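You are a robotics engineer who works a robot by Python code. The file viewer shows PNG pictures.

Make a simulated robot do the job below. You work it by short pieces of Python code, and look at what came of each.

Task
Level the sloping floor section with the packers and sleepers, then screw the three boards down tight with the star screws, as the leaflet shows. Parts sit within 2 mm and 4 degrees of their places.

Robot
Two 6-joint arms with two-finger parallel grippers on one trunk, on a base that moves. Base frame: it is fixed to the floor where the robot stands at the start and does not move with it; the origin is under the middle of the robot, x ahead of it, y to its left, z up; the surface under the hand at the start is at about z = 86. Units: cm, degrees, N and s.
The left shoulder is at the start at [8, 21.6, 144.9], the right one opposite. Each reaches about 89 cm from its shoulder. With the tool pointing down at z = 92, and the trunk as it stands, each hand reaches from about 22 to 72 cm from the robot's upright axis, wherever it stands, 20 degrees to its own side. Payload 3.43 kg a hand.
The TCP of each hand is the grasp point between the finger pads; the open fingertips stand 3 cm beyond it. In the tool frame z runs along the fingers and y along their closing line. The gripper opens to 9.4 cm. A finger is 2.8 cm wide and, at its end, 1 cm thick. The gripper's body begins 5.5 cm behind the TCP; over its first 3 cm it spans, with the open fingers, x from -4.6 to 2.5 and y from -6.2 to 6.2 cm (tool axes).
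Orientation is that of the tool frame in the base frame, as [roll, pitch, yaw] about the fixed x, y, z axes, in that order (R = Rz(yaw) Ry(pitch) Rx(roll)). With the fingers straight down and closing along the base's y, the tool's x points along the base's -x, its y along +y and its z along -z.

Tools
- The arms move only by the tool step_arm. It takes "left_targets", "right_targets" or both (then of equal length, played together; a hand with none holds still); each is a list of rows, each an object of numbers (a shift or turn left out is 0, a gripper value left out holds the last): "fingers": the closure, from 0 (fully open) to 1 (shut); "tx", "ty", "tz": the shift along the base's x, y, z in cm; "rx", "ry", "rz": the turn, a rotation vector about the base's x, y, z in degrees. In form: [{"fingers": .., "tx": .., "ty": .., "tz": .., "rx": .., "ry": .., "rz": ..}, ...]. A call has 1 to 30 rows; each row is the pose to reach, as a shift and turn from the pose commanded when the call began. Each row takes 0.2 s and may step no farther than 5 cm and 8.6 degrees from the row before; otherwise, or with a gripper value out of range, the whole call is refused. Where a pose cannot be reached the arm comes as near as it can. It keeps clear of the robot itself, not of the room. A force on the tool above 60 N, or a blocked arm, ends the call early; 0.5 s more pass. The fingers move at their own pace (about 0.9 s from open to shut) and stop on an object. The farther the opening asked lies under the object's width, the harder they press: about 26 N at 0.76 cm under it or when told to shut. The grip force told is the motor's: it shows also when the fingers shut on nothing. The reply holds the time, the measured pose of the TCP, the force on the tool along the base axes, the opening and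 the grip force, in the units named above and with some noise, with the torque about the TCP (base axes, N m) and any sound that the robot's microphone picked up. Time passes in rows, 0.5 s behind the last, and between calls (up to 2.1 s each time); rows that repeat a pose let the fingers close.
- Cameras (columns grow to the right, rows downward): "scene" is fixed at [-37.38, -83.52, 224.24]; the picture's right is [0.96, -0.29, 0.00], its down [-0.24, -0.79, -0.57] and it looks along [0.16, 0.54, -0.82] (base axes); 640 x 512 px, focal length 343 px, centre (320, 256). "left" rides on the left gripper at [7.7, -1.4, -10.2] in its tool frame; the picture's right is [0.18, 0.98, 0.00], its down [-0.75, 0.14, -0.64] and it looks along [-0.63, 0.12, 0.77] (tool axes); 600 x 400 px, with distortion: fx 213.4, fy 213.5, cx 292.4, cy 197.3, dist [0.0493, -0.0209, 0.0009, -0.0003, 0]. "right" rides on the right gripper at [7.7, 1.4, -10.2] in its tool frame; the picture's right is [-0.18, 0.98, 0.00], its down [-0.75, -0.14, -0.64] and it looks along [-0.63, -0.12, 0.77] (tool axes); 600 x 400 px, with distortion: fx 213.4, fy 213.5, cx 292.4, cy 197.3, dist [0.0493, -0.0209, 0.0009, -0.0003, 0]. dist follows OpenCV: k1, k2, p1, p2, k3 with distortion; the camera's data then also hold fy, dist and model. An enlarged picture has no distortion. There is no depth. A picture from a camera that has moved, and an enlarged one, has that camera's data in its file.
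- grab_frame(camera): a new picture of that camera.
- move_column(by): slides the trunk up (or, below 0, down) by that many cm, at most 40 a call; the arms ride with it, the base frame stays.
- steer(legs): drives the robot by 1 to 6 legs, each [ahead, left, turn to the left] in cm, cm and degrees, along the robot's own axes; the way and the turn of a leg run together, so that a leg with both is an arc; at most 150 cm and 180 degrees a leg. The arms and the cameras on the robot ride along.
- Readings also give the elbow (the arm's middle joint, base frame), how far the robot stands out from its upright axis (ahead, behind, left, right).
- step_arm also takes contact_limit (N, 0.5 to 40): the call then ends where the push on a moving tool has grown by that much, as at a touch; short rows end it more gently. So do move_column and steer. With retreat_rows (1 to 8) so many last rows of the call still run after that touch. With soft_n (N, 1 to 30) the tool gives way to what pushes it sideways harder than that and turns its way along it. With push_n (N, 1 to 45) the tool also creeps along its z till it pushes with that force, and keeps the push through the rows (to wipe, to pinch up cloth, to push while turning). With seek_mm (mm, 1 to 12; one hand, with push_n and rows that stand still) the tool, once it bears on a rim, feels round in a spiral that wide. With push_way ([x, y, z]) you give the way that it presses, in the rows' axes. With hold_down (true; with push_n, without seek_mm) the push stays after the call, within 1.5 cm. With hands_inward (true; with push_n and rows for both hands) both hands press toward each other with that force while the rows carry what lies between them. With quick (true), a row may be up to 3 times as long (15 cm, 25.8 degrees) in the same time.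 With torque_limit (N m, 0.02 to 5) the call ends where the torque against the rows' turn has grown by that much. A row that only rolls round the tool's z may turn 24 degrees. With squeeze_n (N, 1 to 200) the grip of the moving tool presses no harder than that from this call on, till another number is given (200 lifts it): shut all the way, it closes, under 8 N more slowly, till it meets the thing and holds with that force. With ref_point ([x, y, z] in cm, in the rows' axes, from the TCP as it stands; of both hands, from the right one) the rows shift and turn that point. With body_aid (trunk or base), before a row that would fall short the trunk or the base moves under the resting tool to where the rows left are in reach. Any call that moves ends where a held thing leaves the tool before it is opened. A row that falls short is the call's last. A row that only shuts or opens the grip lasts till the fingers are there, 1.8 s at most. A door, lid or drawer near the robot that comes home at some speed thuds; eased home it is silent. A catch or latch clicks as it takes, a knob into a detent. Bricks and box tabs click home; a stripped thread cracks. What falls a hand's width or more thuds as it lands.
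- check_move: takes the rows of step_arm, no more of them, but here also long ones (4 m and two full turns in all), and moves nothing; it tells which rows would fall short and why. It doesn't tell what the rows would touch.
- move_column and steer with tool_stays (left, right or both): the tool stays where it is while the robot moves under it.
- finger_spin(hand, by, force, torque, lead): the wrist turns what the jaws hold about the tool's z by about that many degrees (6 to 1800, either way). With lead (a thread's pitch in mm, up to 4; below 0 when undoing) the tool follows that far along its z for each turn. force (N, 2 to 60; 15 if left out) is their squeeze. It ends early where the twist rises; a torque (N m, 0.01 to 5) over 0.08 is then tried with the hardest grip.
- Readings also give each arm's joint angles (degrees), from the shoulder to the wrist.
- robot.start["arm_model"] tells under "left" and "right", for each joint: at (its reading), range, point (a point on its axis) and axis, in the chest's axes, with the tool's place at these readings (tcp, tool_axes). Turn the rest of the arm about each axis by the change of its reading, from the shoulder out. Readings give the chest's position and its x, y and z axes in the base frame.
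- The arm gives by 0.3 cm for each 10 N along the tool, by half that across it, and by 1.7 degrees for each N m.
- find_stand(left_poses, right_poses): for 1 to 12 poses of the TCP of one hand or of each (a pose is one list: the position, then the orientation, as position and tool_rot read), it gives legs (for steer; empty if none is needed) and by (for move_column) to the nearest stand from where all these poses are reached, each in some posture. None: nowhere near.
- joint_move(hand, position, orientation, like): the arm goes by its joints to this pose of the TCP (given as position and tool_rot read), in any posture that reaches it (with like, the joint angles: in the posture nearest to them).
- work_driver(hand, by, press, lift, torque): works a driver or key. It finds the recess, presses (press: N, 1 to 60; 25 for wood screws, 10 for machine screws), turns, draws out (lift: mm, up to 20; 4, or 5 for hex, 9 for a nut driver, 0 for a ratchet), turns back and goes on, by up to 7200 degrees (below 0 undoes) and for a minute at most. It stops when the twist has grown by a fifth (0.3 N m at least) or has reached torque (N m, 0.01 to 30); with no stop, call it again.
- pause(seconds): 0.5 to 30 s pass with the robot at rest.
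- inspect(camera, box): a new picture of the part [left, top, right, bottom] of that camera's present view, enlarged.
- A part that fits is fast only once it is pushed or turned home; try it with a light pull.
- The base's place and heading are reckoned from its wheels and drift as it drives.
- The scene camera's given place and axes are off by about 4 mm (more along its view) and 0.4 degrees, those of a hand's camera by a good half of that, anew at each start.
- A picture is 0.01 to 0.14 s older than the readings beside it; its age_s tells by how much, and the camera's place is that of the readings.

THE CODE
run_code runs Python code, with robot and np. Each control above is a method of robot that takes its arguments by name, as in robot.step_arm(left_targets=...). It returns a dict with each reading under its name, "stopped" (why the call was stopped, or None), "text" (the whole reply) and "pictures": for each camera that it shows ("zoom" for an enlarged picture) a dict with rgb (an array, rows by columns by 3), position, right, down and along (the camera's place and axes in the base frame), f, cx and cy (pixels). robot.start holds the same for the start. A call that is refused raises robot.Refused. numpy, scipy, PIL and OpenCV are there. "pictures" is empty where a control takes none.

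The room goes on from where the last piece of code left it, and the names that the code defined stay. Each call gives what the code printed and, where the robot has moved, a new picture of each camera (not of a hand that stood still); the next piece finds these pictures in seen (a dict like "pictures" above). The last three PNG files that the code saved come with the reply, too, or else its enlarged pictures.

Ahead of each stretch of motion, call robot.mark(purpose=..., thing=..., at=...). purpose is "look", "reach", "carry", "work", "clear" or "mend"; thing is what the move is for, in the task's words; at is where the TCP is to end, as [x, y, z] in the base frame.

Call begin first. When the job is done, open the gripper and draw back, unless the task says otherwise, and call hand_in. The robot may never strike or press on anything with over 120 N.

Request:
begin()

```text
The code runs in /workdir/runs/start0.
clock: 0.0
left_position: [56.27, 10.42, 99.93]
left_tool_rot: [-180.0, 0.1, 180.0]
left_ft_force: [0.4, -0.1, 0.0]
left_ft_torque: [0.02, 0.01, 0.04]
left_grip_width: 9.39
left_grip_force: 0.0
left_joint angles: [-12.9, 24.5, 0.0, 85.0, 0.0, -109.5, 12.9]
left_elbow: [25.88, 17.43, 113.55]
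right_position: [49.04, -39.85, 100.0]
right_tool_rot: [-180.0, 0.0, 179.9]
right_ft_force: [-0.2, 0.2, 0.2]
right_ft_torque: [0.0, 0.0, -0.03]
right_grip_width: 9.39
right_grip_force: 0.0
right_joint angles: [24.0, 17.0, 0.0, 96.3, 0.0, -113.4, -24.0]
right_elbow: [20.9, -26.98, 111.43]
trunk travel left (down, up): [-78.0, 6.0]
robot x, y, heading: [0.23, -0.16, -0.1]
stands out: [60.9, 33.2, 30.4, 46.0]
chest position: [-0.0, 0.03, 144.84]
chest axes: [[1.0, 0.0, -0.0003], [0.0, 1.0, 0.0001], [0.0003, -0.0001, 1.0]]
at 0 s; pictures: scene, right, left
```

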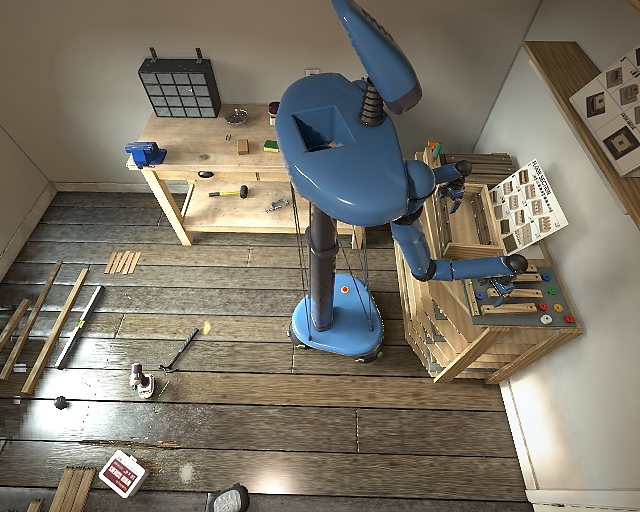

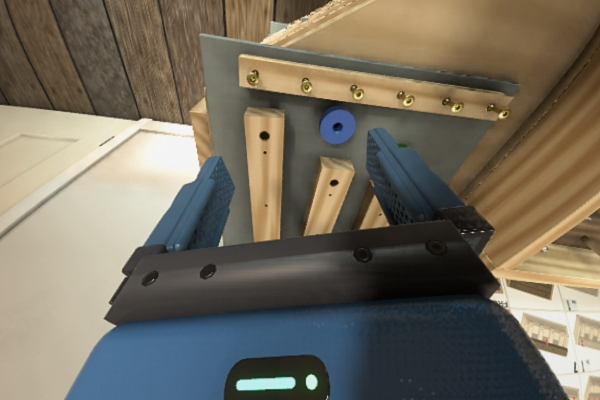

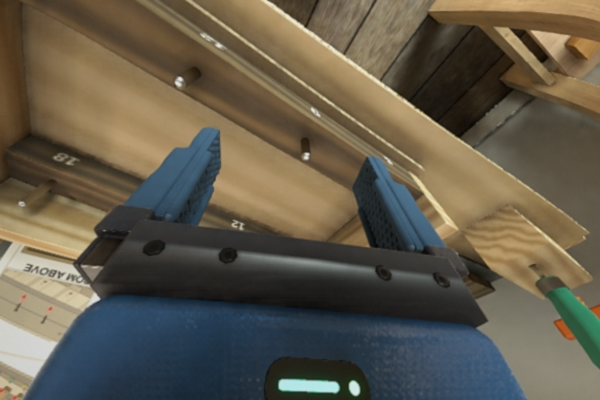

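```python
import numpy as np
from PIL import Image
print(robot.start.keys())
print(robot.start['arm_model'])
r=robot.inspect(camera='scene',box=[480,150,580,260])
print(r['text'])
r=robot.inspect(camera='scene',box=[460,245,590,345])
r=robot.inspect(camera='scene',box=[410,135,530,265])
```

```text
dict_keys(['stopped', 'text', 'clock', 'left_position', 'left_tool_rot', 'left_ft_force', 'left_ft_torque', 'left_grip_width', 'left_grip_force', 'left_joint angles', 'left_elbow', 'right_position', 'right_tool_rot', 'right_ft_force', 'right_ft_torque', 'right_grip_width', 'right_grip_force', 'right_joint angles', 'right_elbow', 'trunk travel left (down, up)', 'robot x, y, heading', 'stands out', 'chest position', 'chest axes', 'pictures', 'arm_model'])
{'left': {'at': [-12.94, 24.46, 0.0, 85.01, 0.0, -109.47, 12.95], 'range': [[-107.0, 107.0], [-66.0, 124.0], [0.0, 0.0], [2.0, 147.0], [-164.0, 164.0], [-115.0, 115.0], [-172.0, 172.0]], 'point': [[7.96, 21.57, 10.21], [7.96, 21.57, 0.02], [12.35, 20.56, -9.87], [25.88, 17.45, -31.43], [36.42, 15.03, -31.53], [56.26, 10.47, -24.33], [56.26, 10.47, -31.33]], 'axis': [[-0.0003, 0.0001, 1.0], [-0.224, -0.9746, 0.0], [0.0, 0.0, 0.0], [-0.224, -0.9746, 0.0], [-0.9188, 0.2112, -0.3335], [-0.224, -0.9746, 0.0], [-0.0002, 0.0, 1.0]], 'slides': [False, False, False, False, False, False, False], 'tcp': [56.26, 10.47, -44.83], 'tool_axes': [[-1.0, 0.0, -0.0002], [0.0, 1.0, 0.0], [0.0002, 0.0, -1.0]]}, 'right': {'at': [23.99, 17.05, 0.0, 96.33, 0.0, -113.38, -24.0], 'range': [[-107.0, 107.0], [-66.0, 124.0], [0.0, 0.0], [2.0, 147.0], [-164.0, 164.0], [-115.0, 115.0], [-172.0, 172.0]], 'point': [[7.96, -21.55, 10.21], [7.96, -21.55, 0.02], [10.88, -22.85, -10.37], [20.91, -27.32, -33.54], [30.78, -31.71, -32.9], [48.88, -39.77, -24.33], [48.88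, -39.77, -31.33]], 'axis': [[0.0003, -0.0001, -1.0], [-0.4066, -0.9136, 0.0], [0.0, 0.0, 0.0], [-0.4066, -0.9136, 0.0], [0.8385, -0.3732, 0.397], [-0.4067, -0.9136, 0.0], [0.0002, -0.0001, -1.0]], 'slides': [False, False, False, False, False, False, False], 'tcp': [48.89, -39.77, -44.83], 'tool_axes': [[-1.0, 0.0, -0.0002], [0.0, 1.0, -0.0001], [0.0002, -0.0001, -1.0]]}}
4.65 times; it has an f, cx and cy of its own
at 0 s; pictures: 002_zoom.png, 003_zoom.png, 004_zoom.png
```

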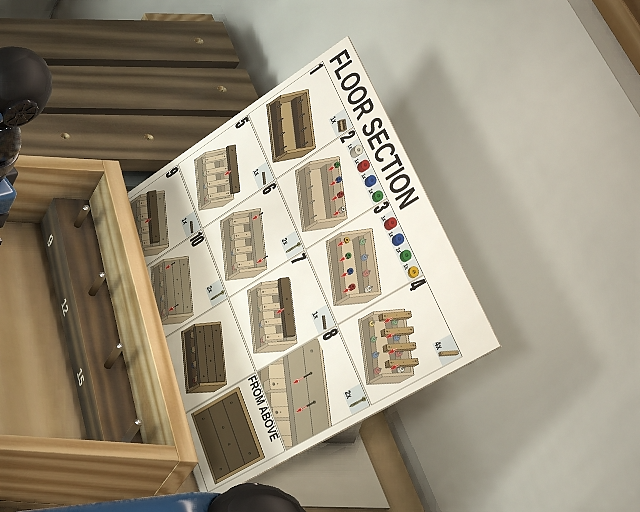

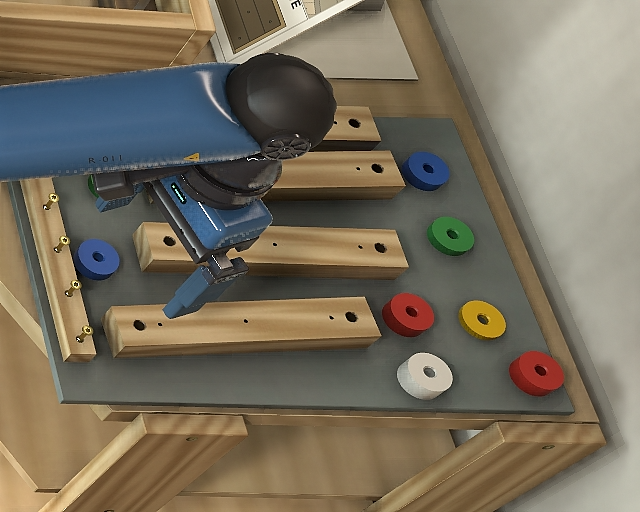

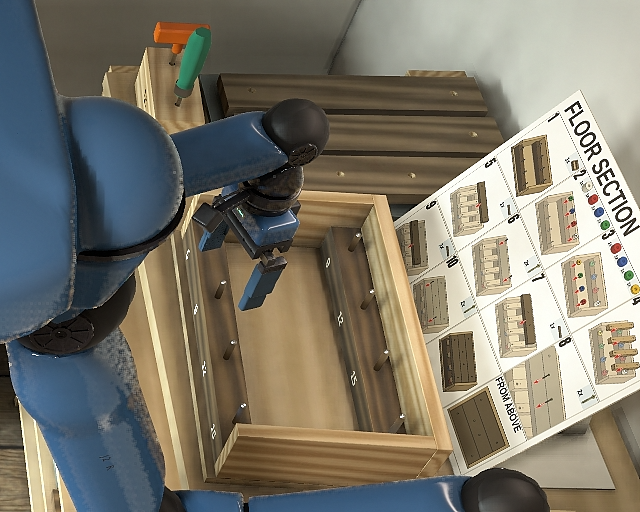

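```python
import cv2
def Z(cam,box):
    r=robot.inspect(camera=cam,box=box)
    return r['pictures']['zoom']
def save(a,name,scale=1):
    im=Image.fromarray(a.astype(np.uint8))
    if scale!=1: im=im.resize((int(im.width*scale),int(im.height*scale)),Image.LANCZOS)
    im.save(name)
z=Z('scene',[495,155,575,235])
print({k:v for k,v in z.items() if k!='rgb'}, z['rgb'].shape)
a=np.rot90(z['rgb'],1)
save(a,'leaf1.png',2)
z=Z('scene',[505,165,555,205])
print({k:v for k,v in z.items() if k!='rgb'}, z['rgb'].shape)
save(np.rot90(z['rgb'],1),'leaf2.png',2)
z=Z('scene',[515,190,565,230])
save(np.rot90(z['rgb'],1),'leaf3.png',2)
```

```text
{'position': array([-37.38, -83.52, 224.24]), 'right': array([ 0.958 , -0.2867,  0.    ]), 'down': array([-0.236 , -0.7884, -0.5681]), 'along': array([ 0.1629,  0.5443, -0.8229]), 'f': 2196.1, 'cx': -1056.0, 'cy': 646.4, 'age_s': 0.051} (512, 640, 3)
{'position': array([-37.38, -83.52, 224.24]), 'right': array([ 0.958 , -0.2867,  0.    ]), 'down': array([-0.236 , -0.7884, -0.5681]), 'along': array([ 0.1629,  0.5443, -0.8229]), 'f': 4392.2, 'cx': -2368.0, 'cy': 1164.8, 'age_s': 0.051} (512, 640, 3)
at 0 s; pictures: leaf1.png, leaf2.png, leaf3.png
```

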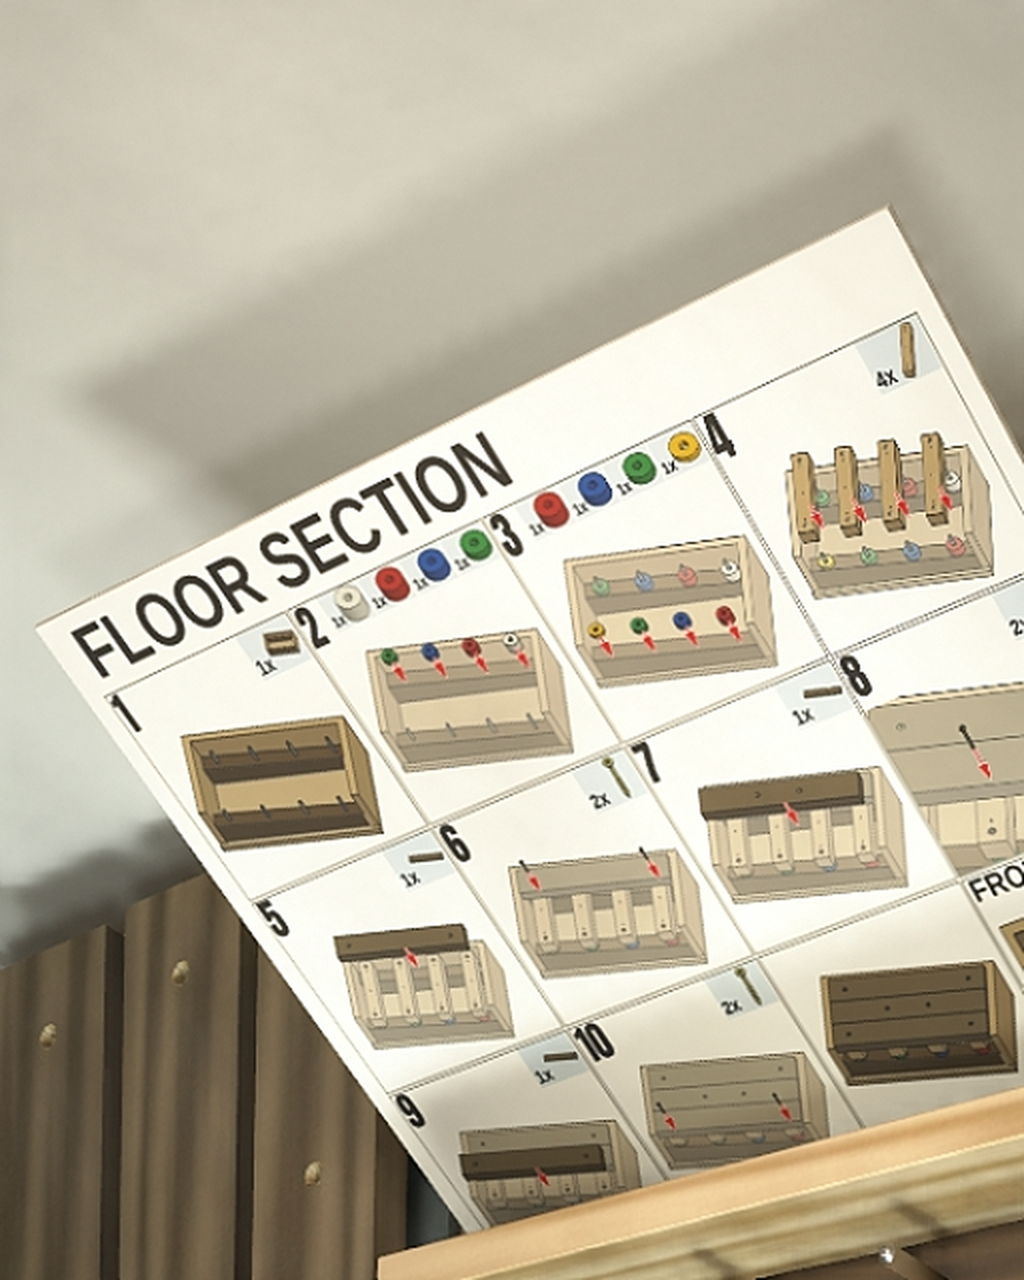

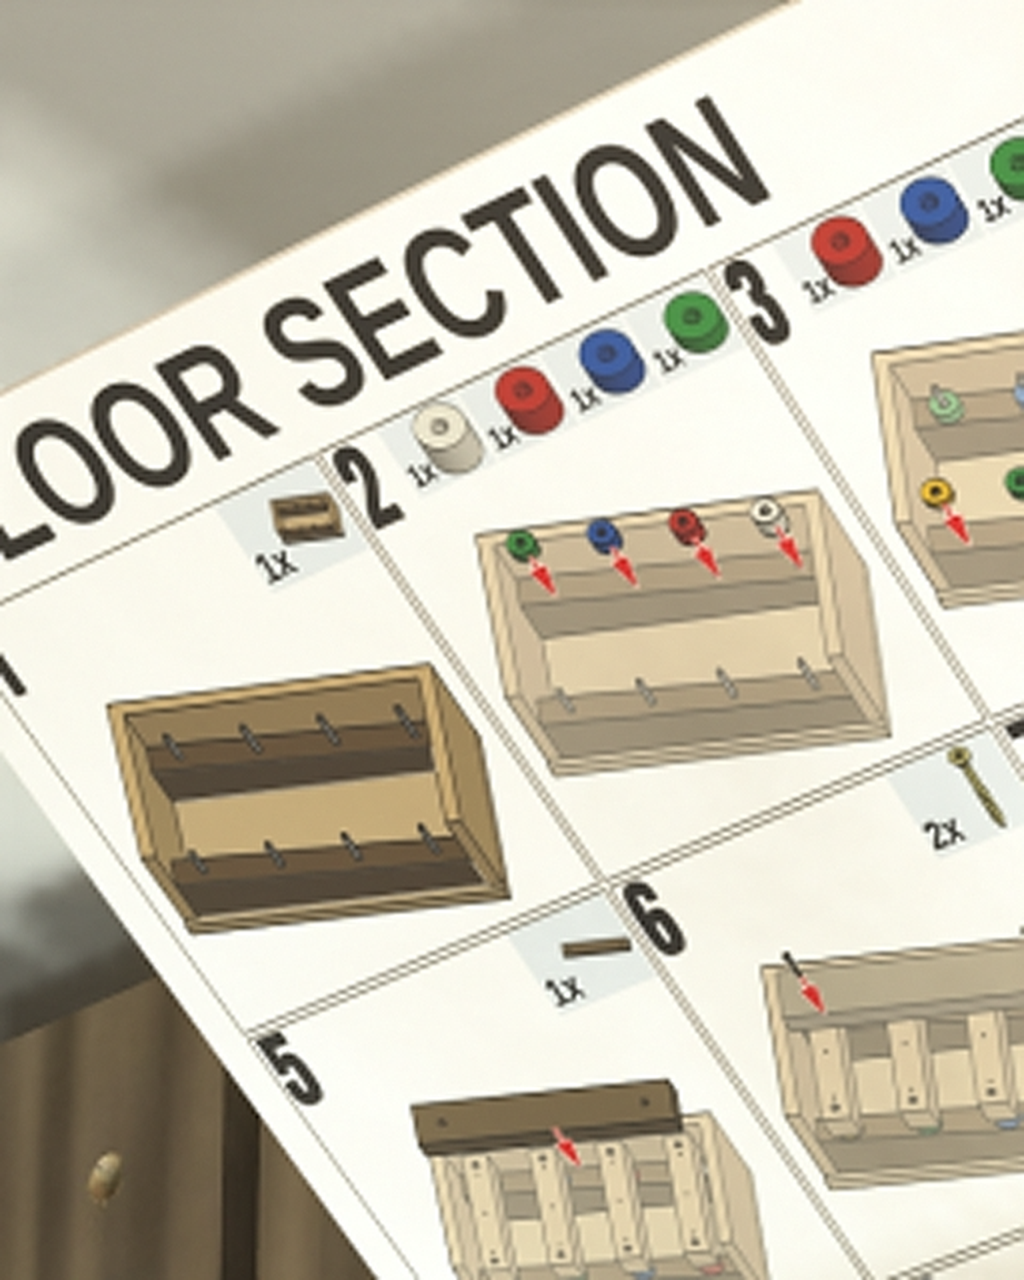

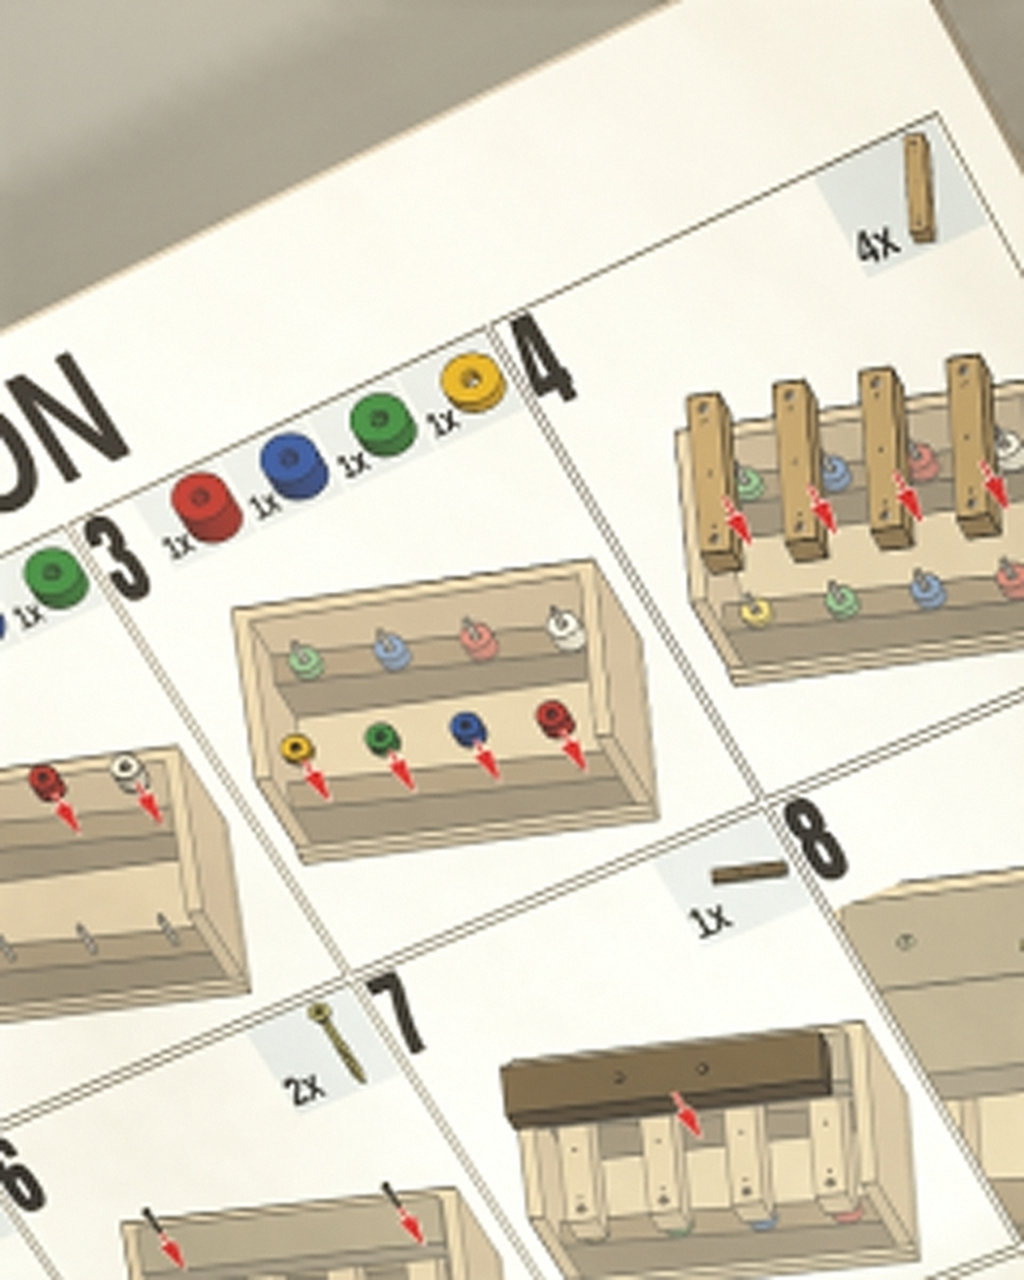

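```python
z=Z('scene',[492,205,552,255])
save(np.rot90(z['rgb'],1),'leaf1.png',2)
z=Z('scene',[435,175,515,260])
save(z['rgb'],'leaf2.png',2)
z=Z('scene',[415,132,515,195])
save(z['rgb'],'leaf3.png',2)
```

```text
at 0 s; pictures: leaf1.png, leaf2.png, leaf3.png
```

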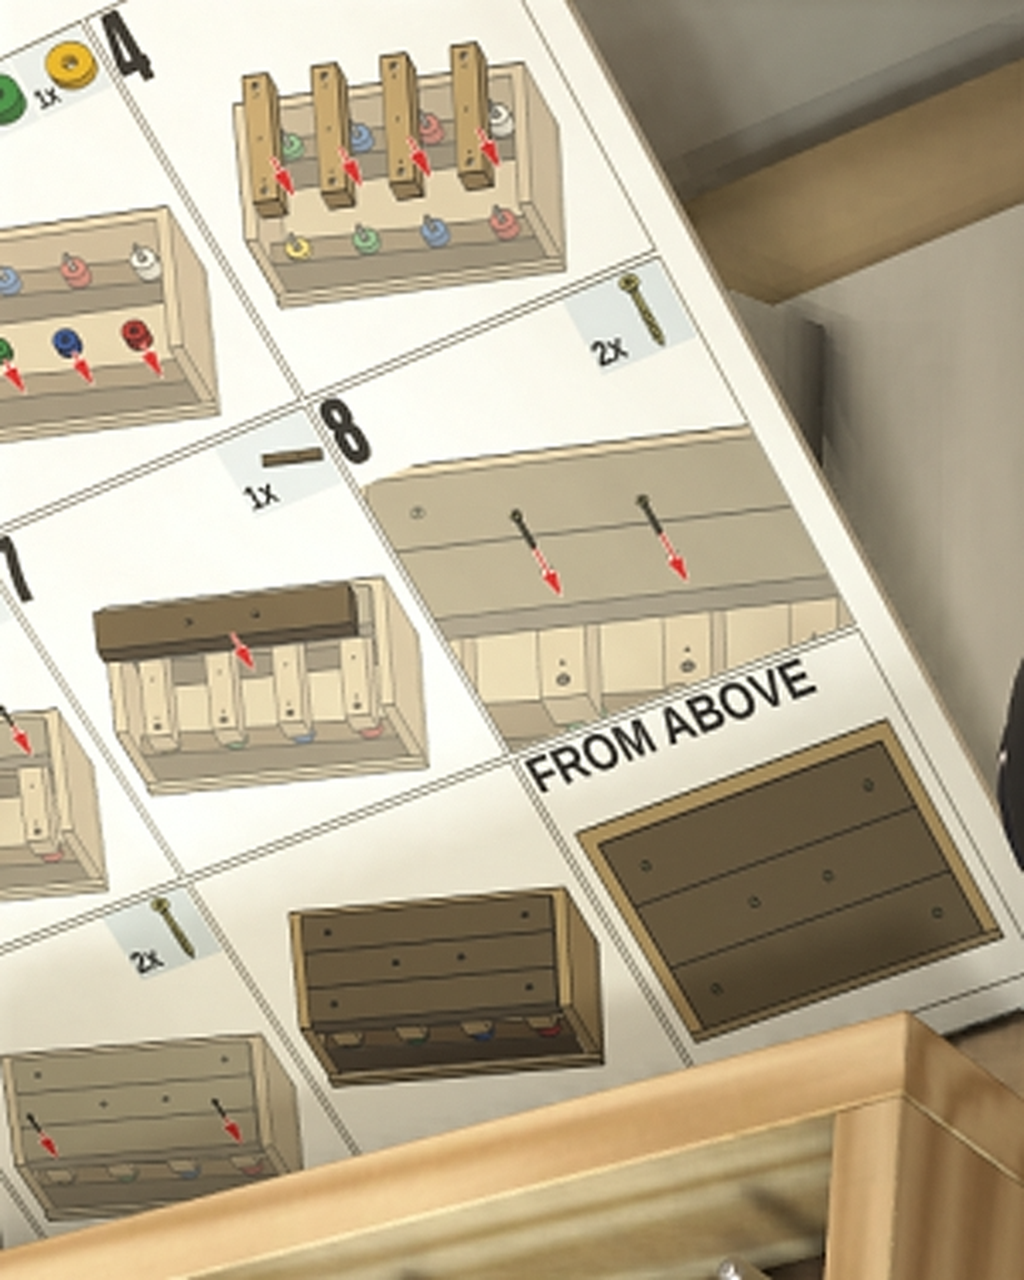

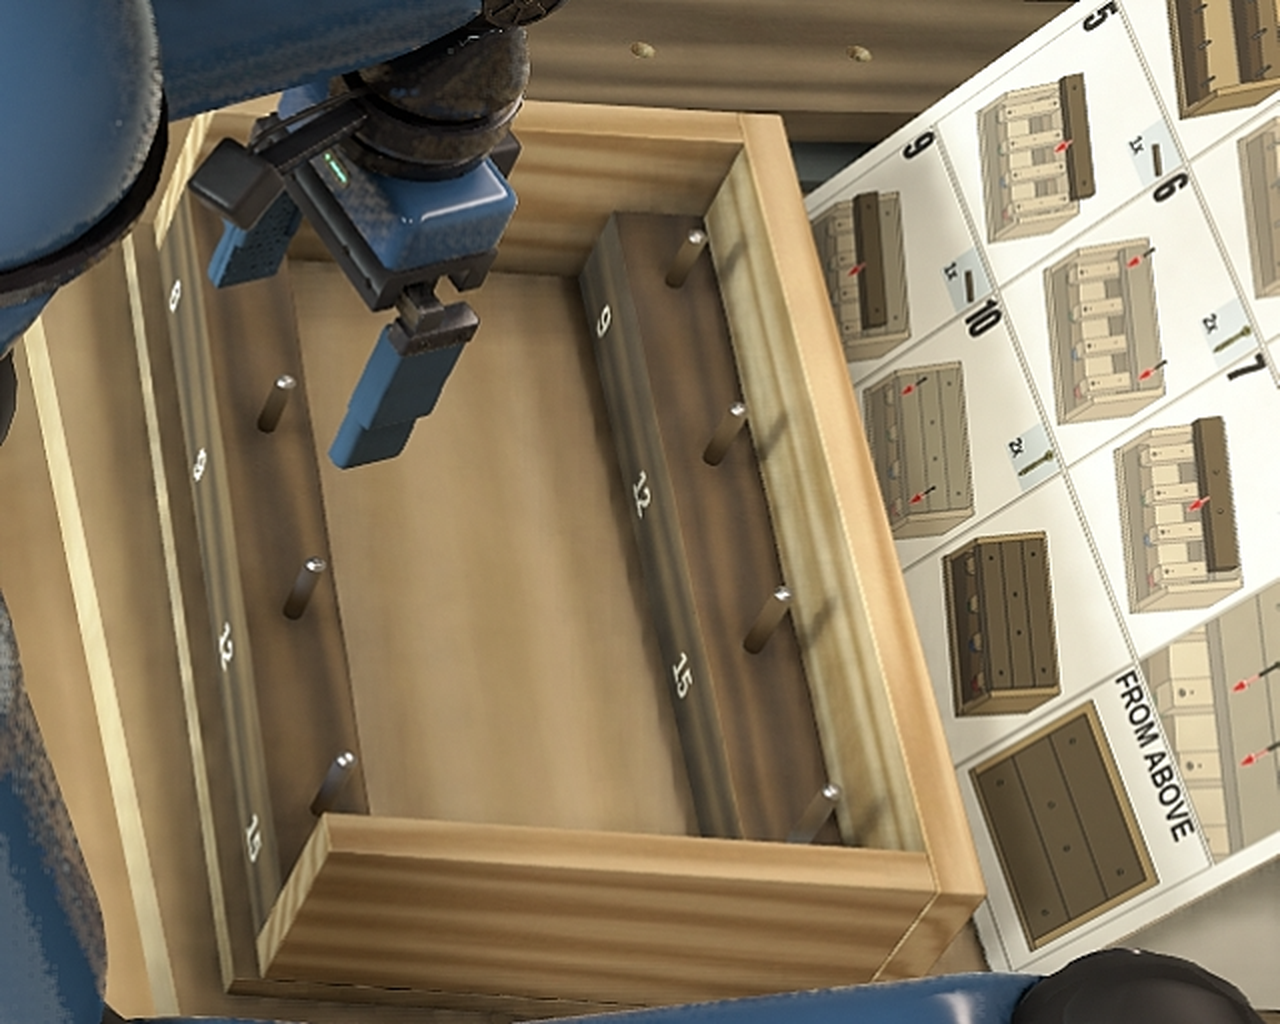

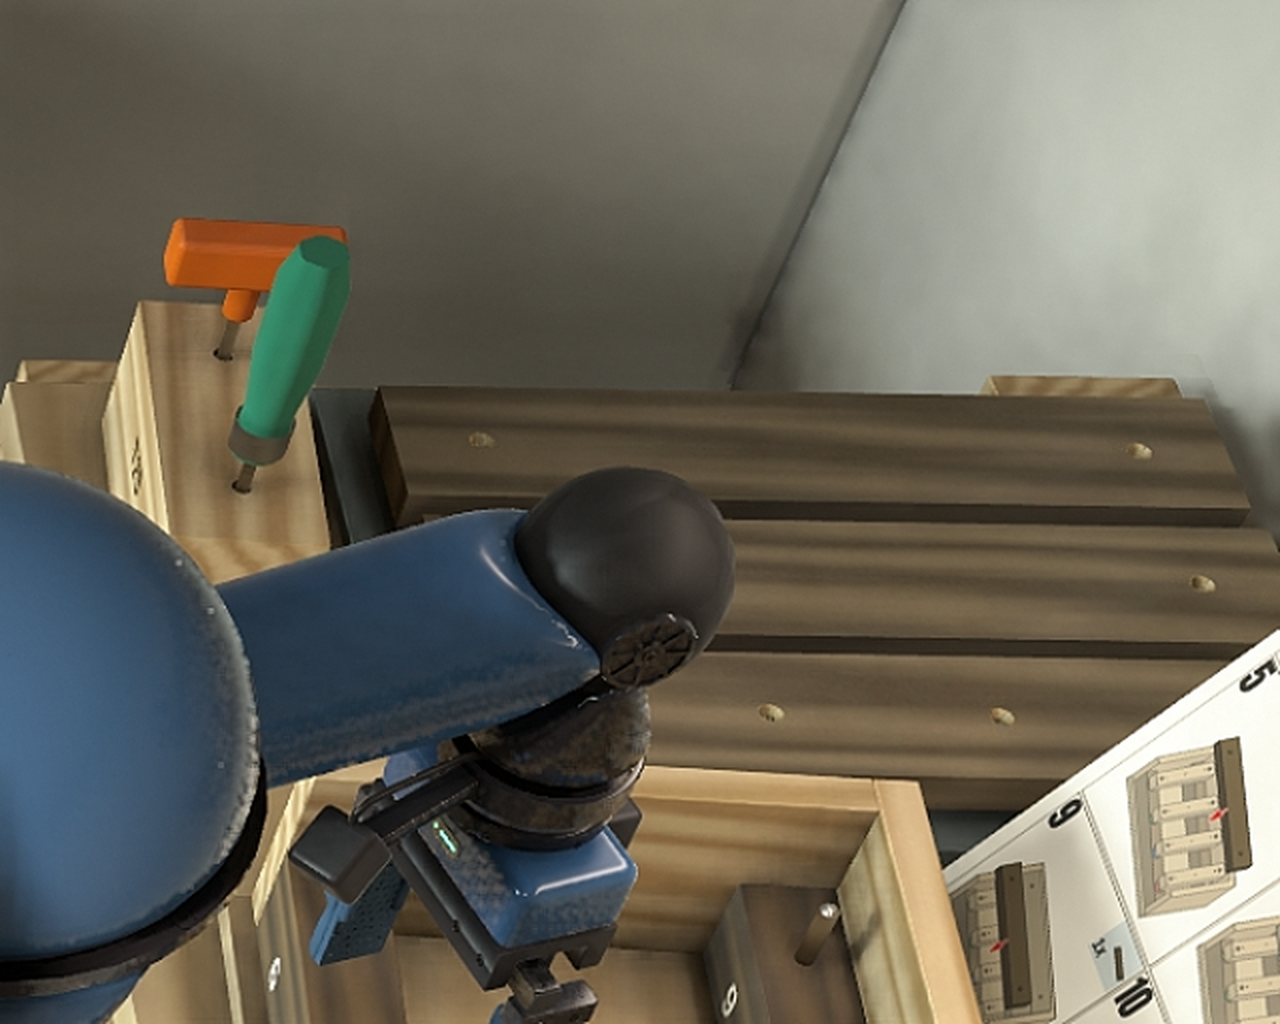

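```python
from scipy.spatial.transform import Rotation as Rot
np.set_printoptions(precision=2,suppress=True,linewidth=160)
P0=robot.start['pictures']
for k in P0: print(k,{a:b for a,b in P0[k].items() if a!='rgb'})
def cam(p):
    R=np.array([p['right'],p['down'],p['along']],float)
    return np.array(p['position'],float),R
def ray(p,u,v):
    o,R=cam(p)
    if p.get('dist') is not None:
        K=np.array([[p['f'],0,p['cx']],[0,p.get('fy',p['f']),p['cy']],[0,0,1]])
        x,y=cv2.undistortPoints(np.array([[[u,v]]],float),K,np.array(p['dist'],float))[0,0]
    else:
        x=(u-p['cx'])/p['f'];y=(v-p['cy'])/p.get('fy',p['f'])
    d=R.T@np.array([x,y,1.]);return o,d/np.linalg.norm(d)
def onz(p,u,v,z):
    o,d=ray(p,u,v);return o+d*(z-o[2])/d[2]
def proj(p,X):
    o,R=cam(p);X=np.atleast_2d(np.array(X,float));c=(X-o)@R.T
    if p.get('dist') is not None:
        K=np.array([[p['f'],0,p['cx']],[0,p.get('fy',p['f']),p['cy']],[0,0,1]])
        return cv2.projectPoints(c,np.zeros(3),np.zeros(3),K,np.array(p['dist'],float))[0][:,0]
    return np.c_[p['f']*c[:,0]/c[:,2]+p['cx'],p.get('fy',p['f'])*c[:,1]/c[:,2]+p['cy']]
def tri(*rays):
    A=np.zeros((3,3));b=np.zeros(3)
    for o,d in rays:
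        M=np.eye(3)-np.outer(d,d);A+=M;b+=M@o
    X=np.linalg.solve(A,b)
    return X,[float(np.linalg.norm(np.cross(X-o,d))) for o,d in rays]
zl=Z('left',[0,0,360,260]);save(zl['rgb'],'a.png',2)
zr=Z('right',[190,20,530,250]);save(zr['rgb'],'b.png',2)
zl2=Z('left',[420,180,600,380]);save(zl2['rgb'],'c.png',2)
for z in (zl,zr,zl2):print({a:b for a,b in z.items() if a!='rgb'},z['rgb'].shape)
```

```text
scene {'position': array([-37.38, -83.52, 224.24]), 'right': array([ 0.96, -0.29,  0.  ]), 'down': array([-0.24, -0.79, -0.57]), 'along': array([ 0.16,  0.54, -0.82]), 'f': 343.1, 'cx': 320.0, 'cy': 256.0, 'age_s': 0.051}
right {'position': array([ 41.18, -38.5 , 110.21]), 'right': array([0.19, 0.98, 0.  ]), 'down': array([ 0.75, -0.14,  0.64]), 'along': array([ 0.63, -0.12, -0.77]), 'f': 213.4, 'cx': 292.4, 'cy': 197.3, 'fy': 213.5, 'dist': array([ 0.05, -0.02,  0.  , -0.  ,  0.  ]), 'model': 'radial', 'age_s': 0.049}
left {'position': array([ 48.7 ,   8.98, 110.24]), 'right': array([-0.18,  0.98,  0.  ]), 'down': array([0.75, 0.14, 0.64]), 'along': array([ 0.63,  0.12, -0.77]), 'f': 213.4, 'cx': 292.4, 'cy': 197.3, 'fy': 213.5, 'dist': array([ 0.05, -0.02,  0.  , -0.  ,  0.  ]), 'model': 'radial', 'age_s': 0.029}
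{'position': array([ 48.7 ,   8.98, 110.24]), 'right': array([-0.18,  0.98,  0.  ]), 'down': array([0.75, 0.14, 0.64]), 'along': array([ 0.63,  0.12, -0.77]), 'f': 315.6, 'cx': 474.8, 'cy': 303.7, 'age_s': 0.029} (396, 600, 3)
{'position': array([ 41.18, -38.5 , 110.21]), 'right': array([0.19, 0.98, 0.  ]), 'down': array([ 0.75, -0.14,  0.64]), 'along': array([ 0.63, -0.12, -0.77]), 'f': 372.1, 'cx': 184.1, 'cy': 304.4, 'age_s': 0.049} (396, 600, 3)
{'position': array([ 48.7 ,   8.98, 110.24]), 'right': array([-0.18,  0.98,  0.  ]), 'down': array([0.75, 0.14, 0.64]), 'along': array([ 0.63,  0.12, -0.77]), 'f': 405.5, 'cx': -124.6, 'cy': 33.0, 'age_s': 0.029} (396, 600, 3)
at 0 s; pictures: a.png, b.png, c.png
```

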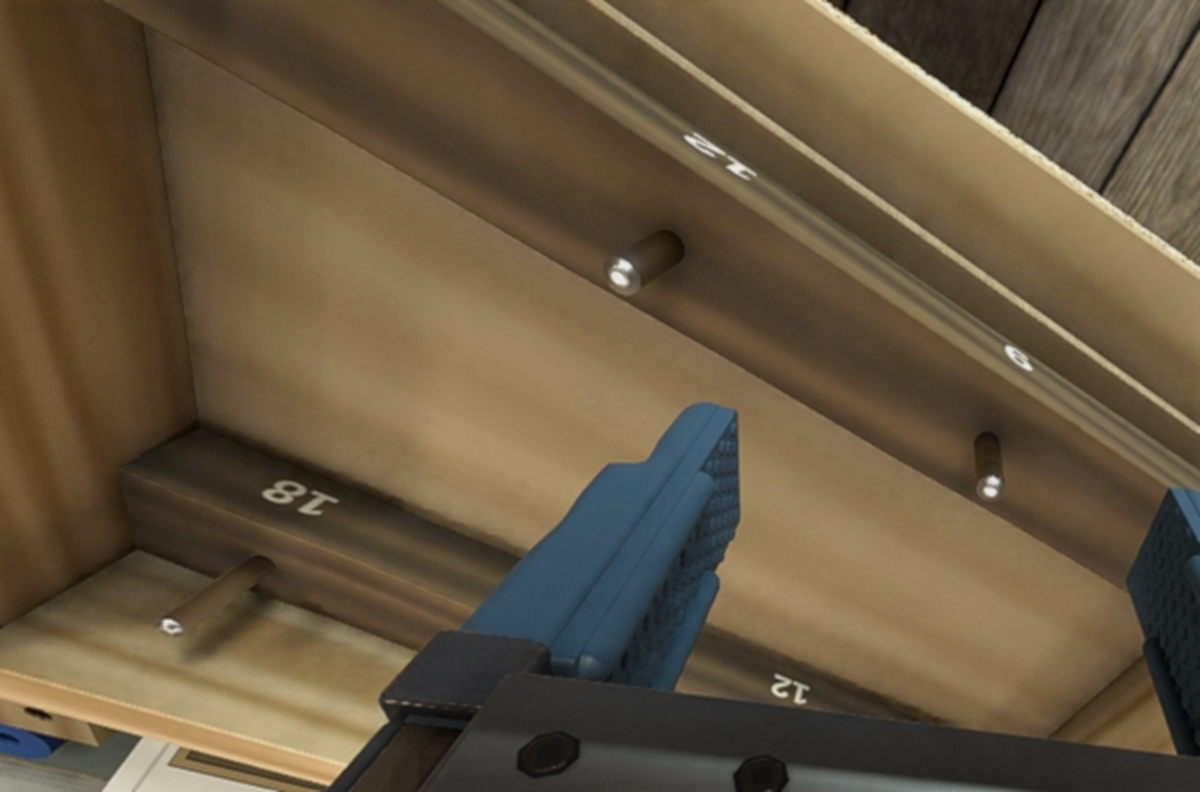

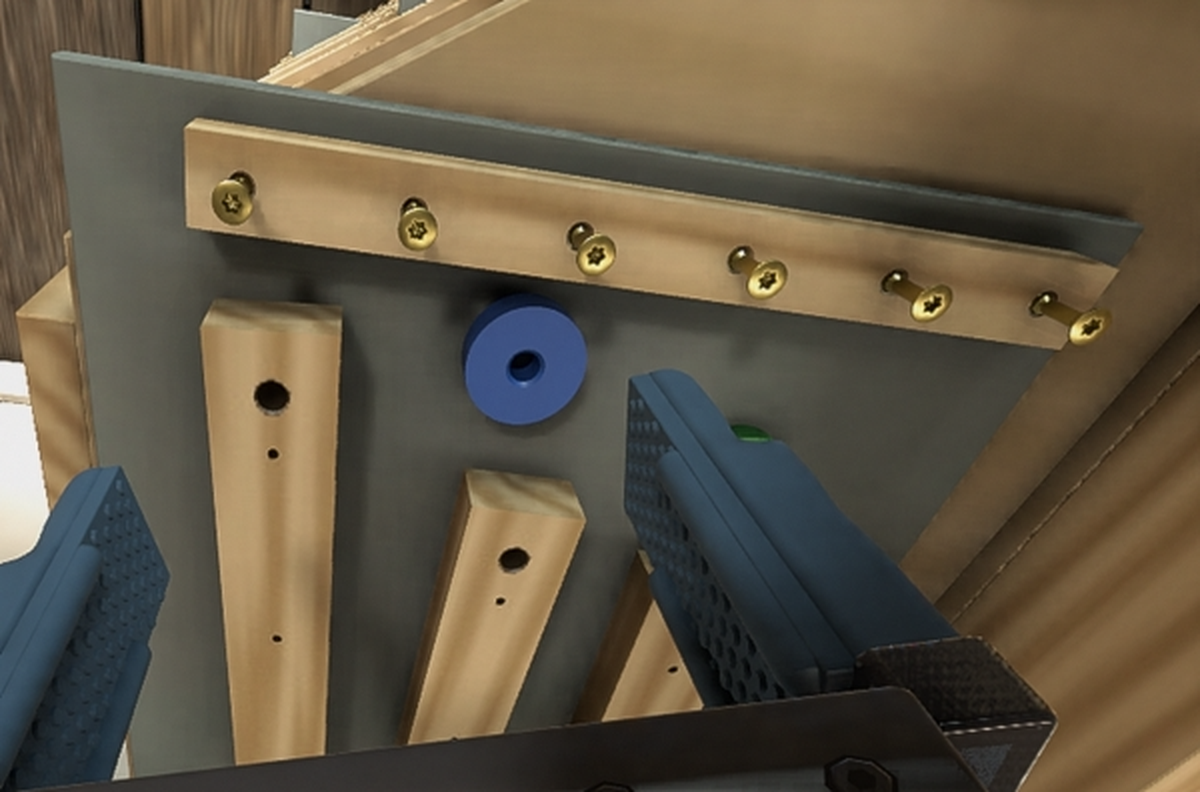

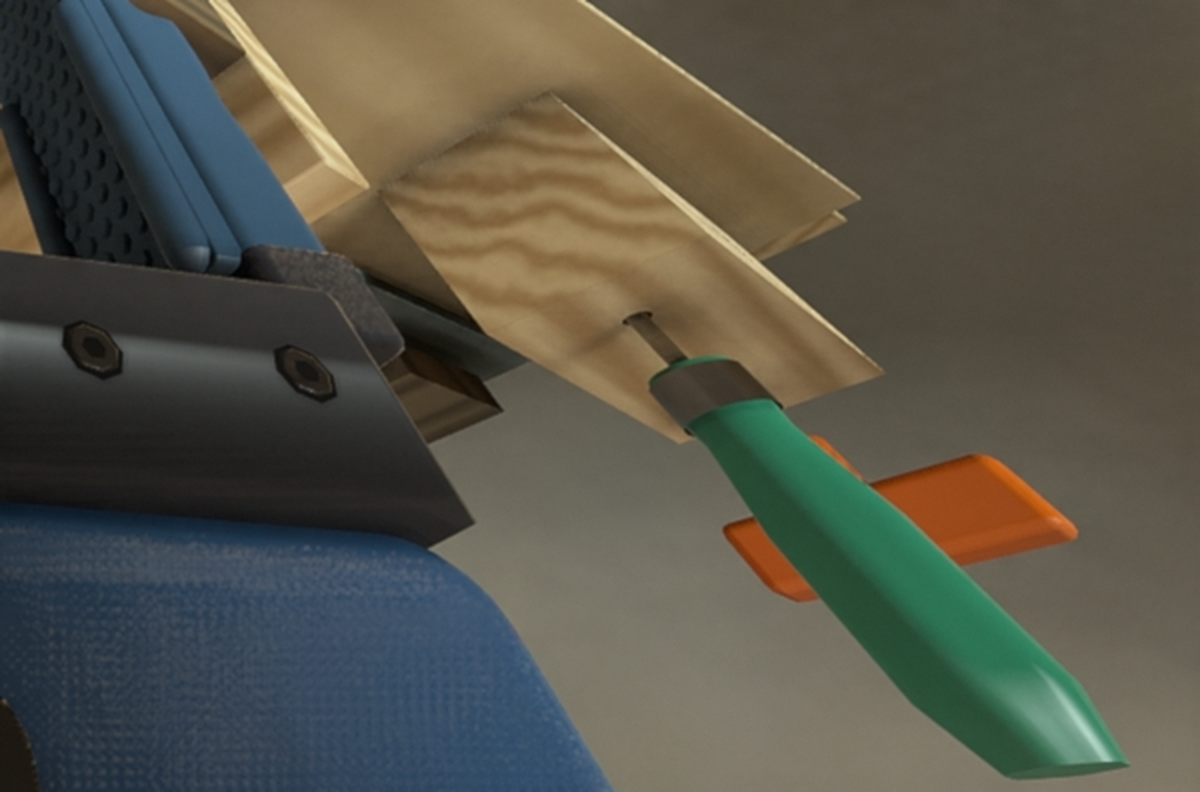

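```python
zs=Z('scene',[435,175,515,260])
zm=Z('scene',[460,245,590,345])
zt=Z('scene',[415,132,515,195])
def R2(p,u,v,s=2): return ray(p,(u+0.5)/s-0.5,(v+0.5)/s-0.5)
print('near12',tri(R2(zs,316,566),R2(zl,622,275)))
print('near9',tri(R2(zs,286,383),R2(zl,990,487)))
print('far18',tri(R2(zs,830,792),R2(zl,172,626)))
print('near12 base',tri(R2(zs,295,610),R2(zl,665,248)))
print('near9 base',tri(R2(zs,268,423),R2(zl,988,443)))
print('blue',tri(R2(zm,98,258,1),R2(zr,526,366)))
print('slp hole',tri(R2(zm,139,325,1),R2(zr,272,396)))
print('slp2 hole',tri(R2(zm,169,241,1),R2(zr,514,559)))
print('screw1',tri(R2(zm,88,331,1),R2(zr,232,201)))
print('screw2',tri(R2(zm,75,286,1),R2(zr,418,229)))
print('screw3',tri(R2(zm,64,241,1),R2(zr,596,254)))
print('green drv hole',tri(R2(zt,242,487),R2(zl2,637,318)))
print('green drv top',tri(R2(zt,323,252),R2(zl2,1066,770)))
print('block corner',tri(R2(zt,139,301),R2(zl2,883,372)))
z=Z('scene',[470,255,530,325]);save(z['rgb'],'a.png',2)
z=Z('scene',[520,255,590,330]);save(z['rgb'],'b.png',2)
z=Z('scene',[416,136,452,172]);save(z['rgb'],'c.png',2)
```

```text
near12 (array([53.26,  2.78, 95.96]), [0.328322582855892, 0.3283225828558946])
near9 (array([56.  , 11.14, 97.23]), [0.3346912207669994, 0.33469122076698865])
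far18 (array([ 67.01, -13.18,  95.32]), [0.535925271811342, 0.5359252718113274])
near12 base (array([53.23,  2.75, 93.27]), [0.30062487817759737, 0.30062487817762557])
near9 base (array([56.  , 11.18, 94.81]), [0.322615806554978, 0.3226158065549483])
blue (array([ 48.8 , -36.08,  92.72]), [0.05115124904071794, 0.05115124904072053])
slp hole (array([ 48.89, -42.52,  92.01]), [0.2539034021379885, 0.25390340213797646])
slp2 hole (array([ 55.24, -36.55,  92.55]), [0.5213137964184542, 0.5213137964184529])
screw1 (array([ 44.11, -42.  ,  92.75]), [0.11244819789534281, 0.1124481978953471])
screw2 (array([ 45.15, -38.15,  93.23]), [0.031857563490920476, 0.031857563490912455])
screw3 (array([ 45.96, -34.56,  94.27]), [0.22315204214462192, 0.22315204214460305])
green drv hole (array([70.23, 48.33, 92.28]), [0.37345766920515894, 0.37345766920513673])
green drv top (array([ 69.56,  47.31, 105.91]), [0.2046147971812792, 0.20461479718127237])
block corner (array([71.27, 60.93, 92.75]), [0.4137389532688408, 0.41373895326883364])
at 0 s; pictures: a.png, b.png, c.png
```

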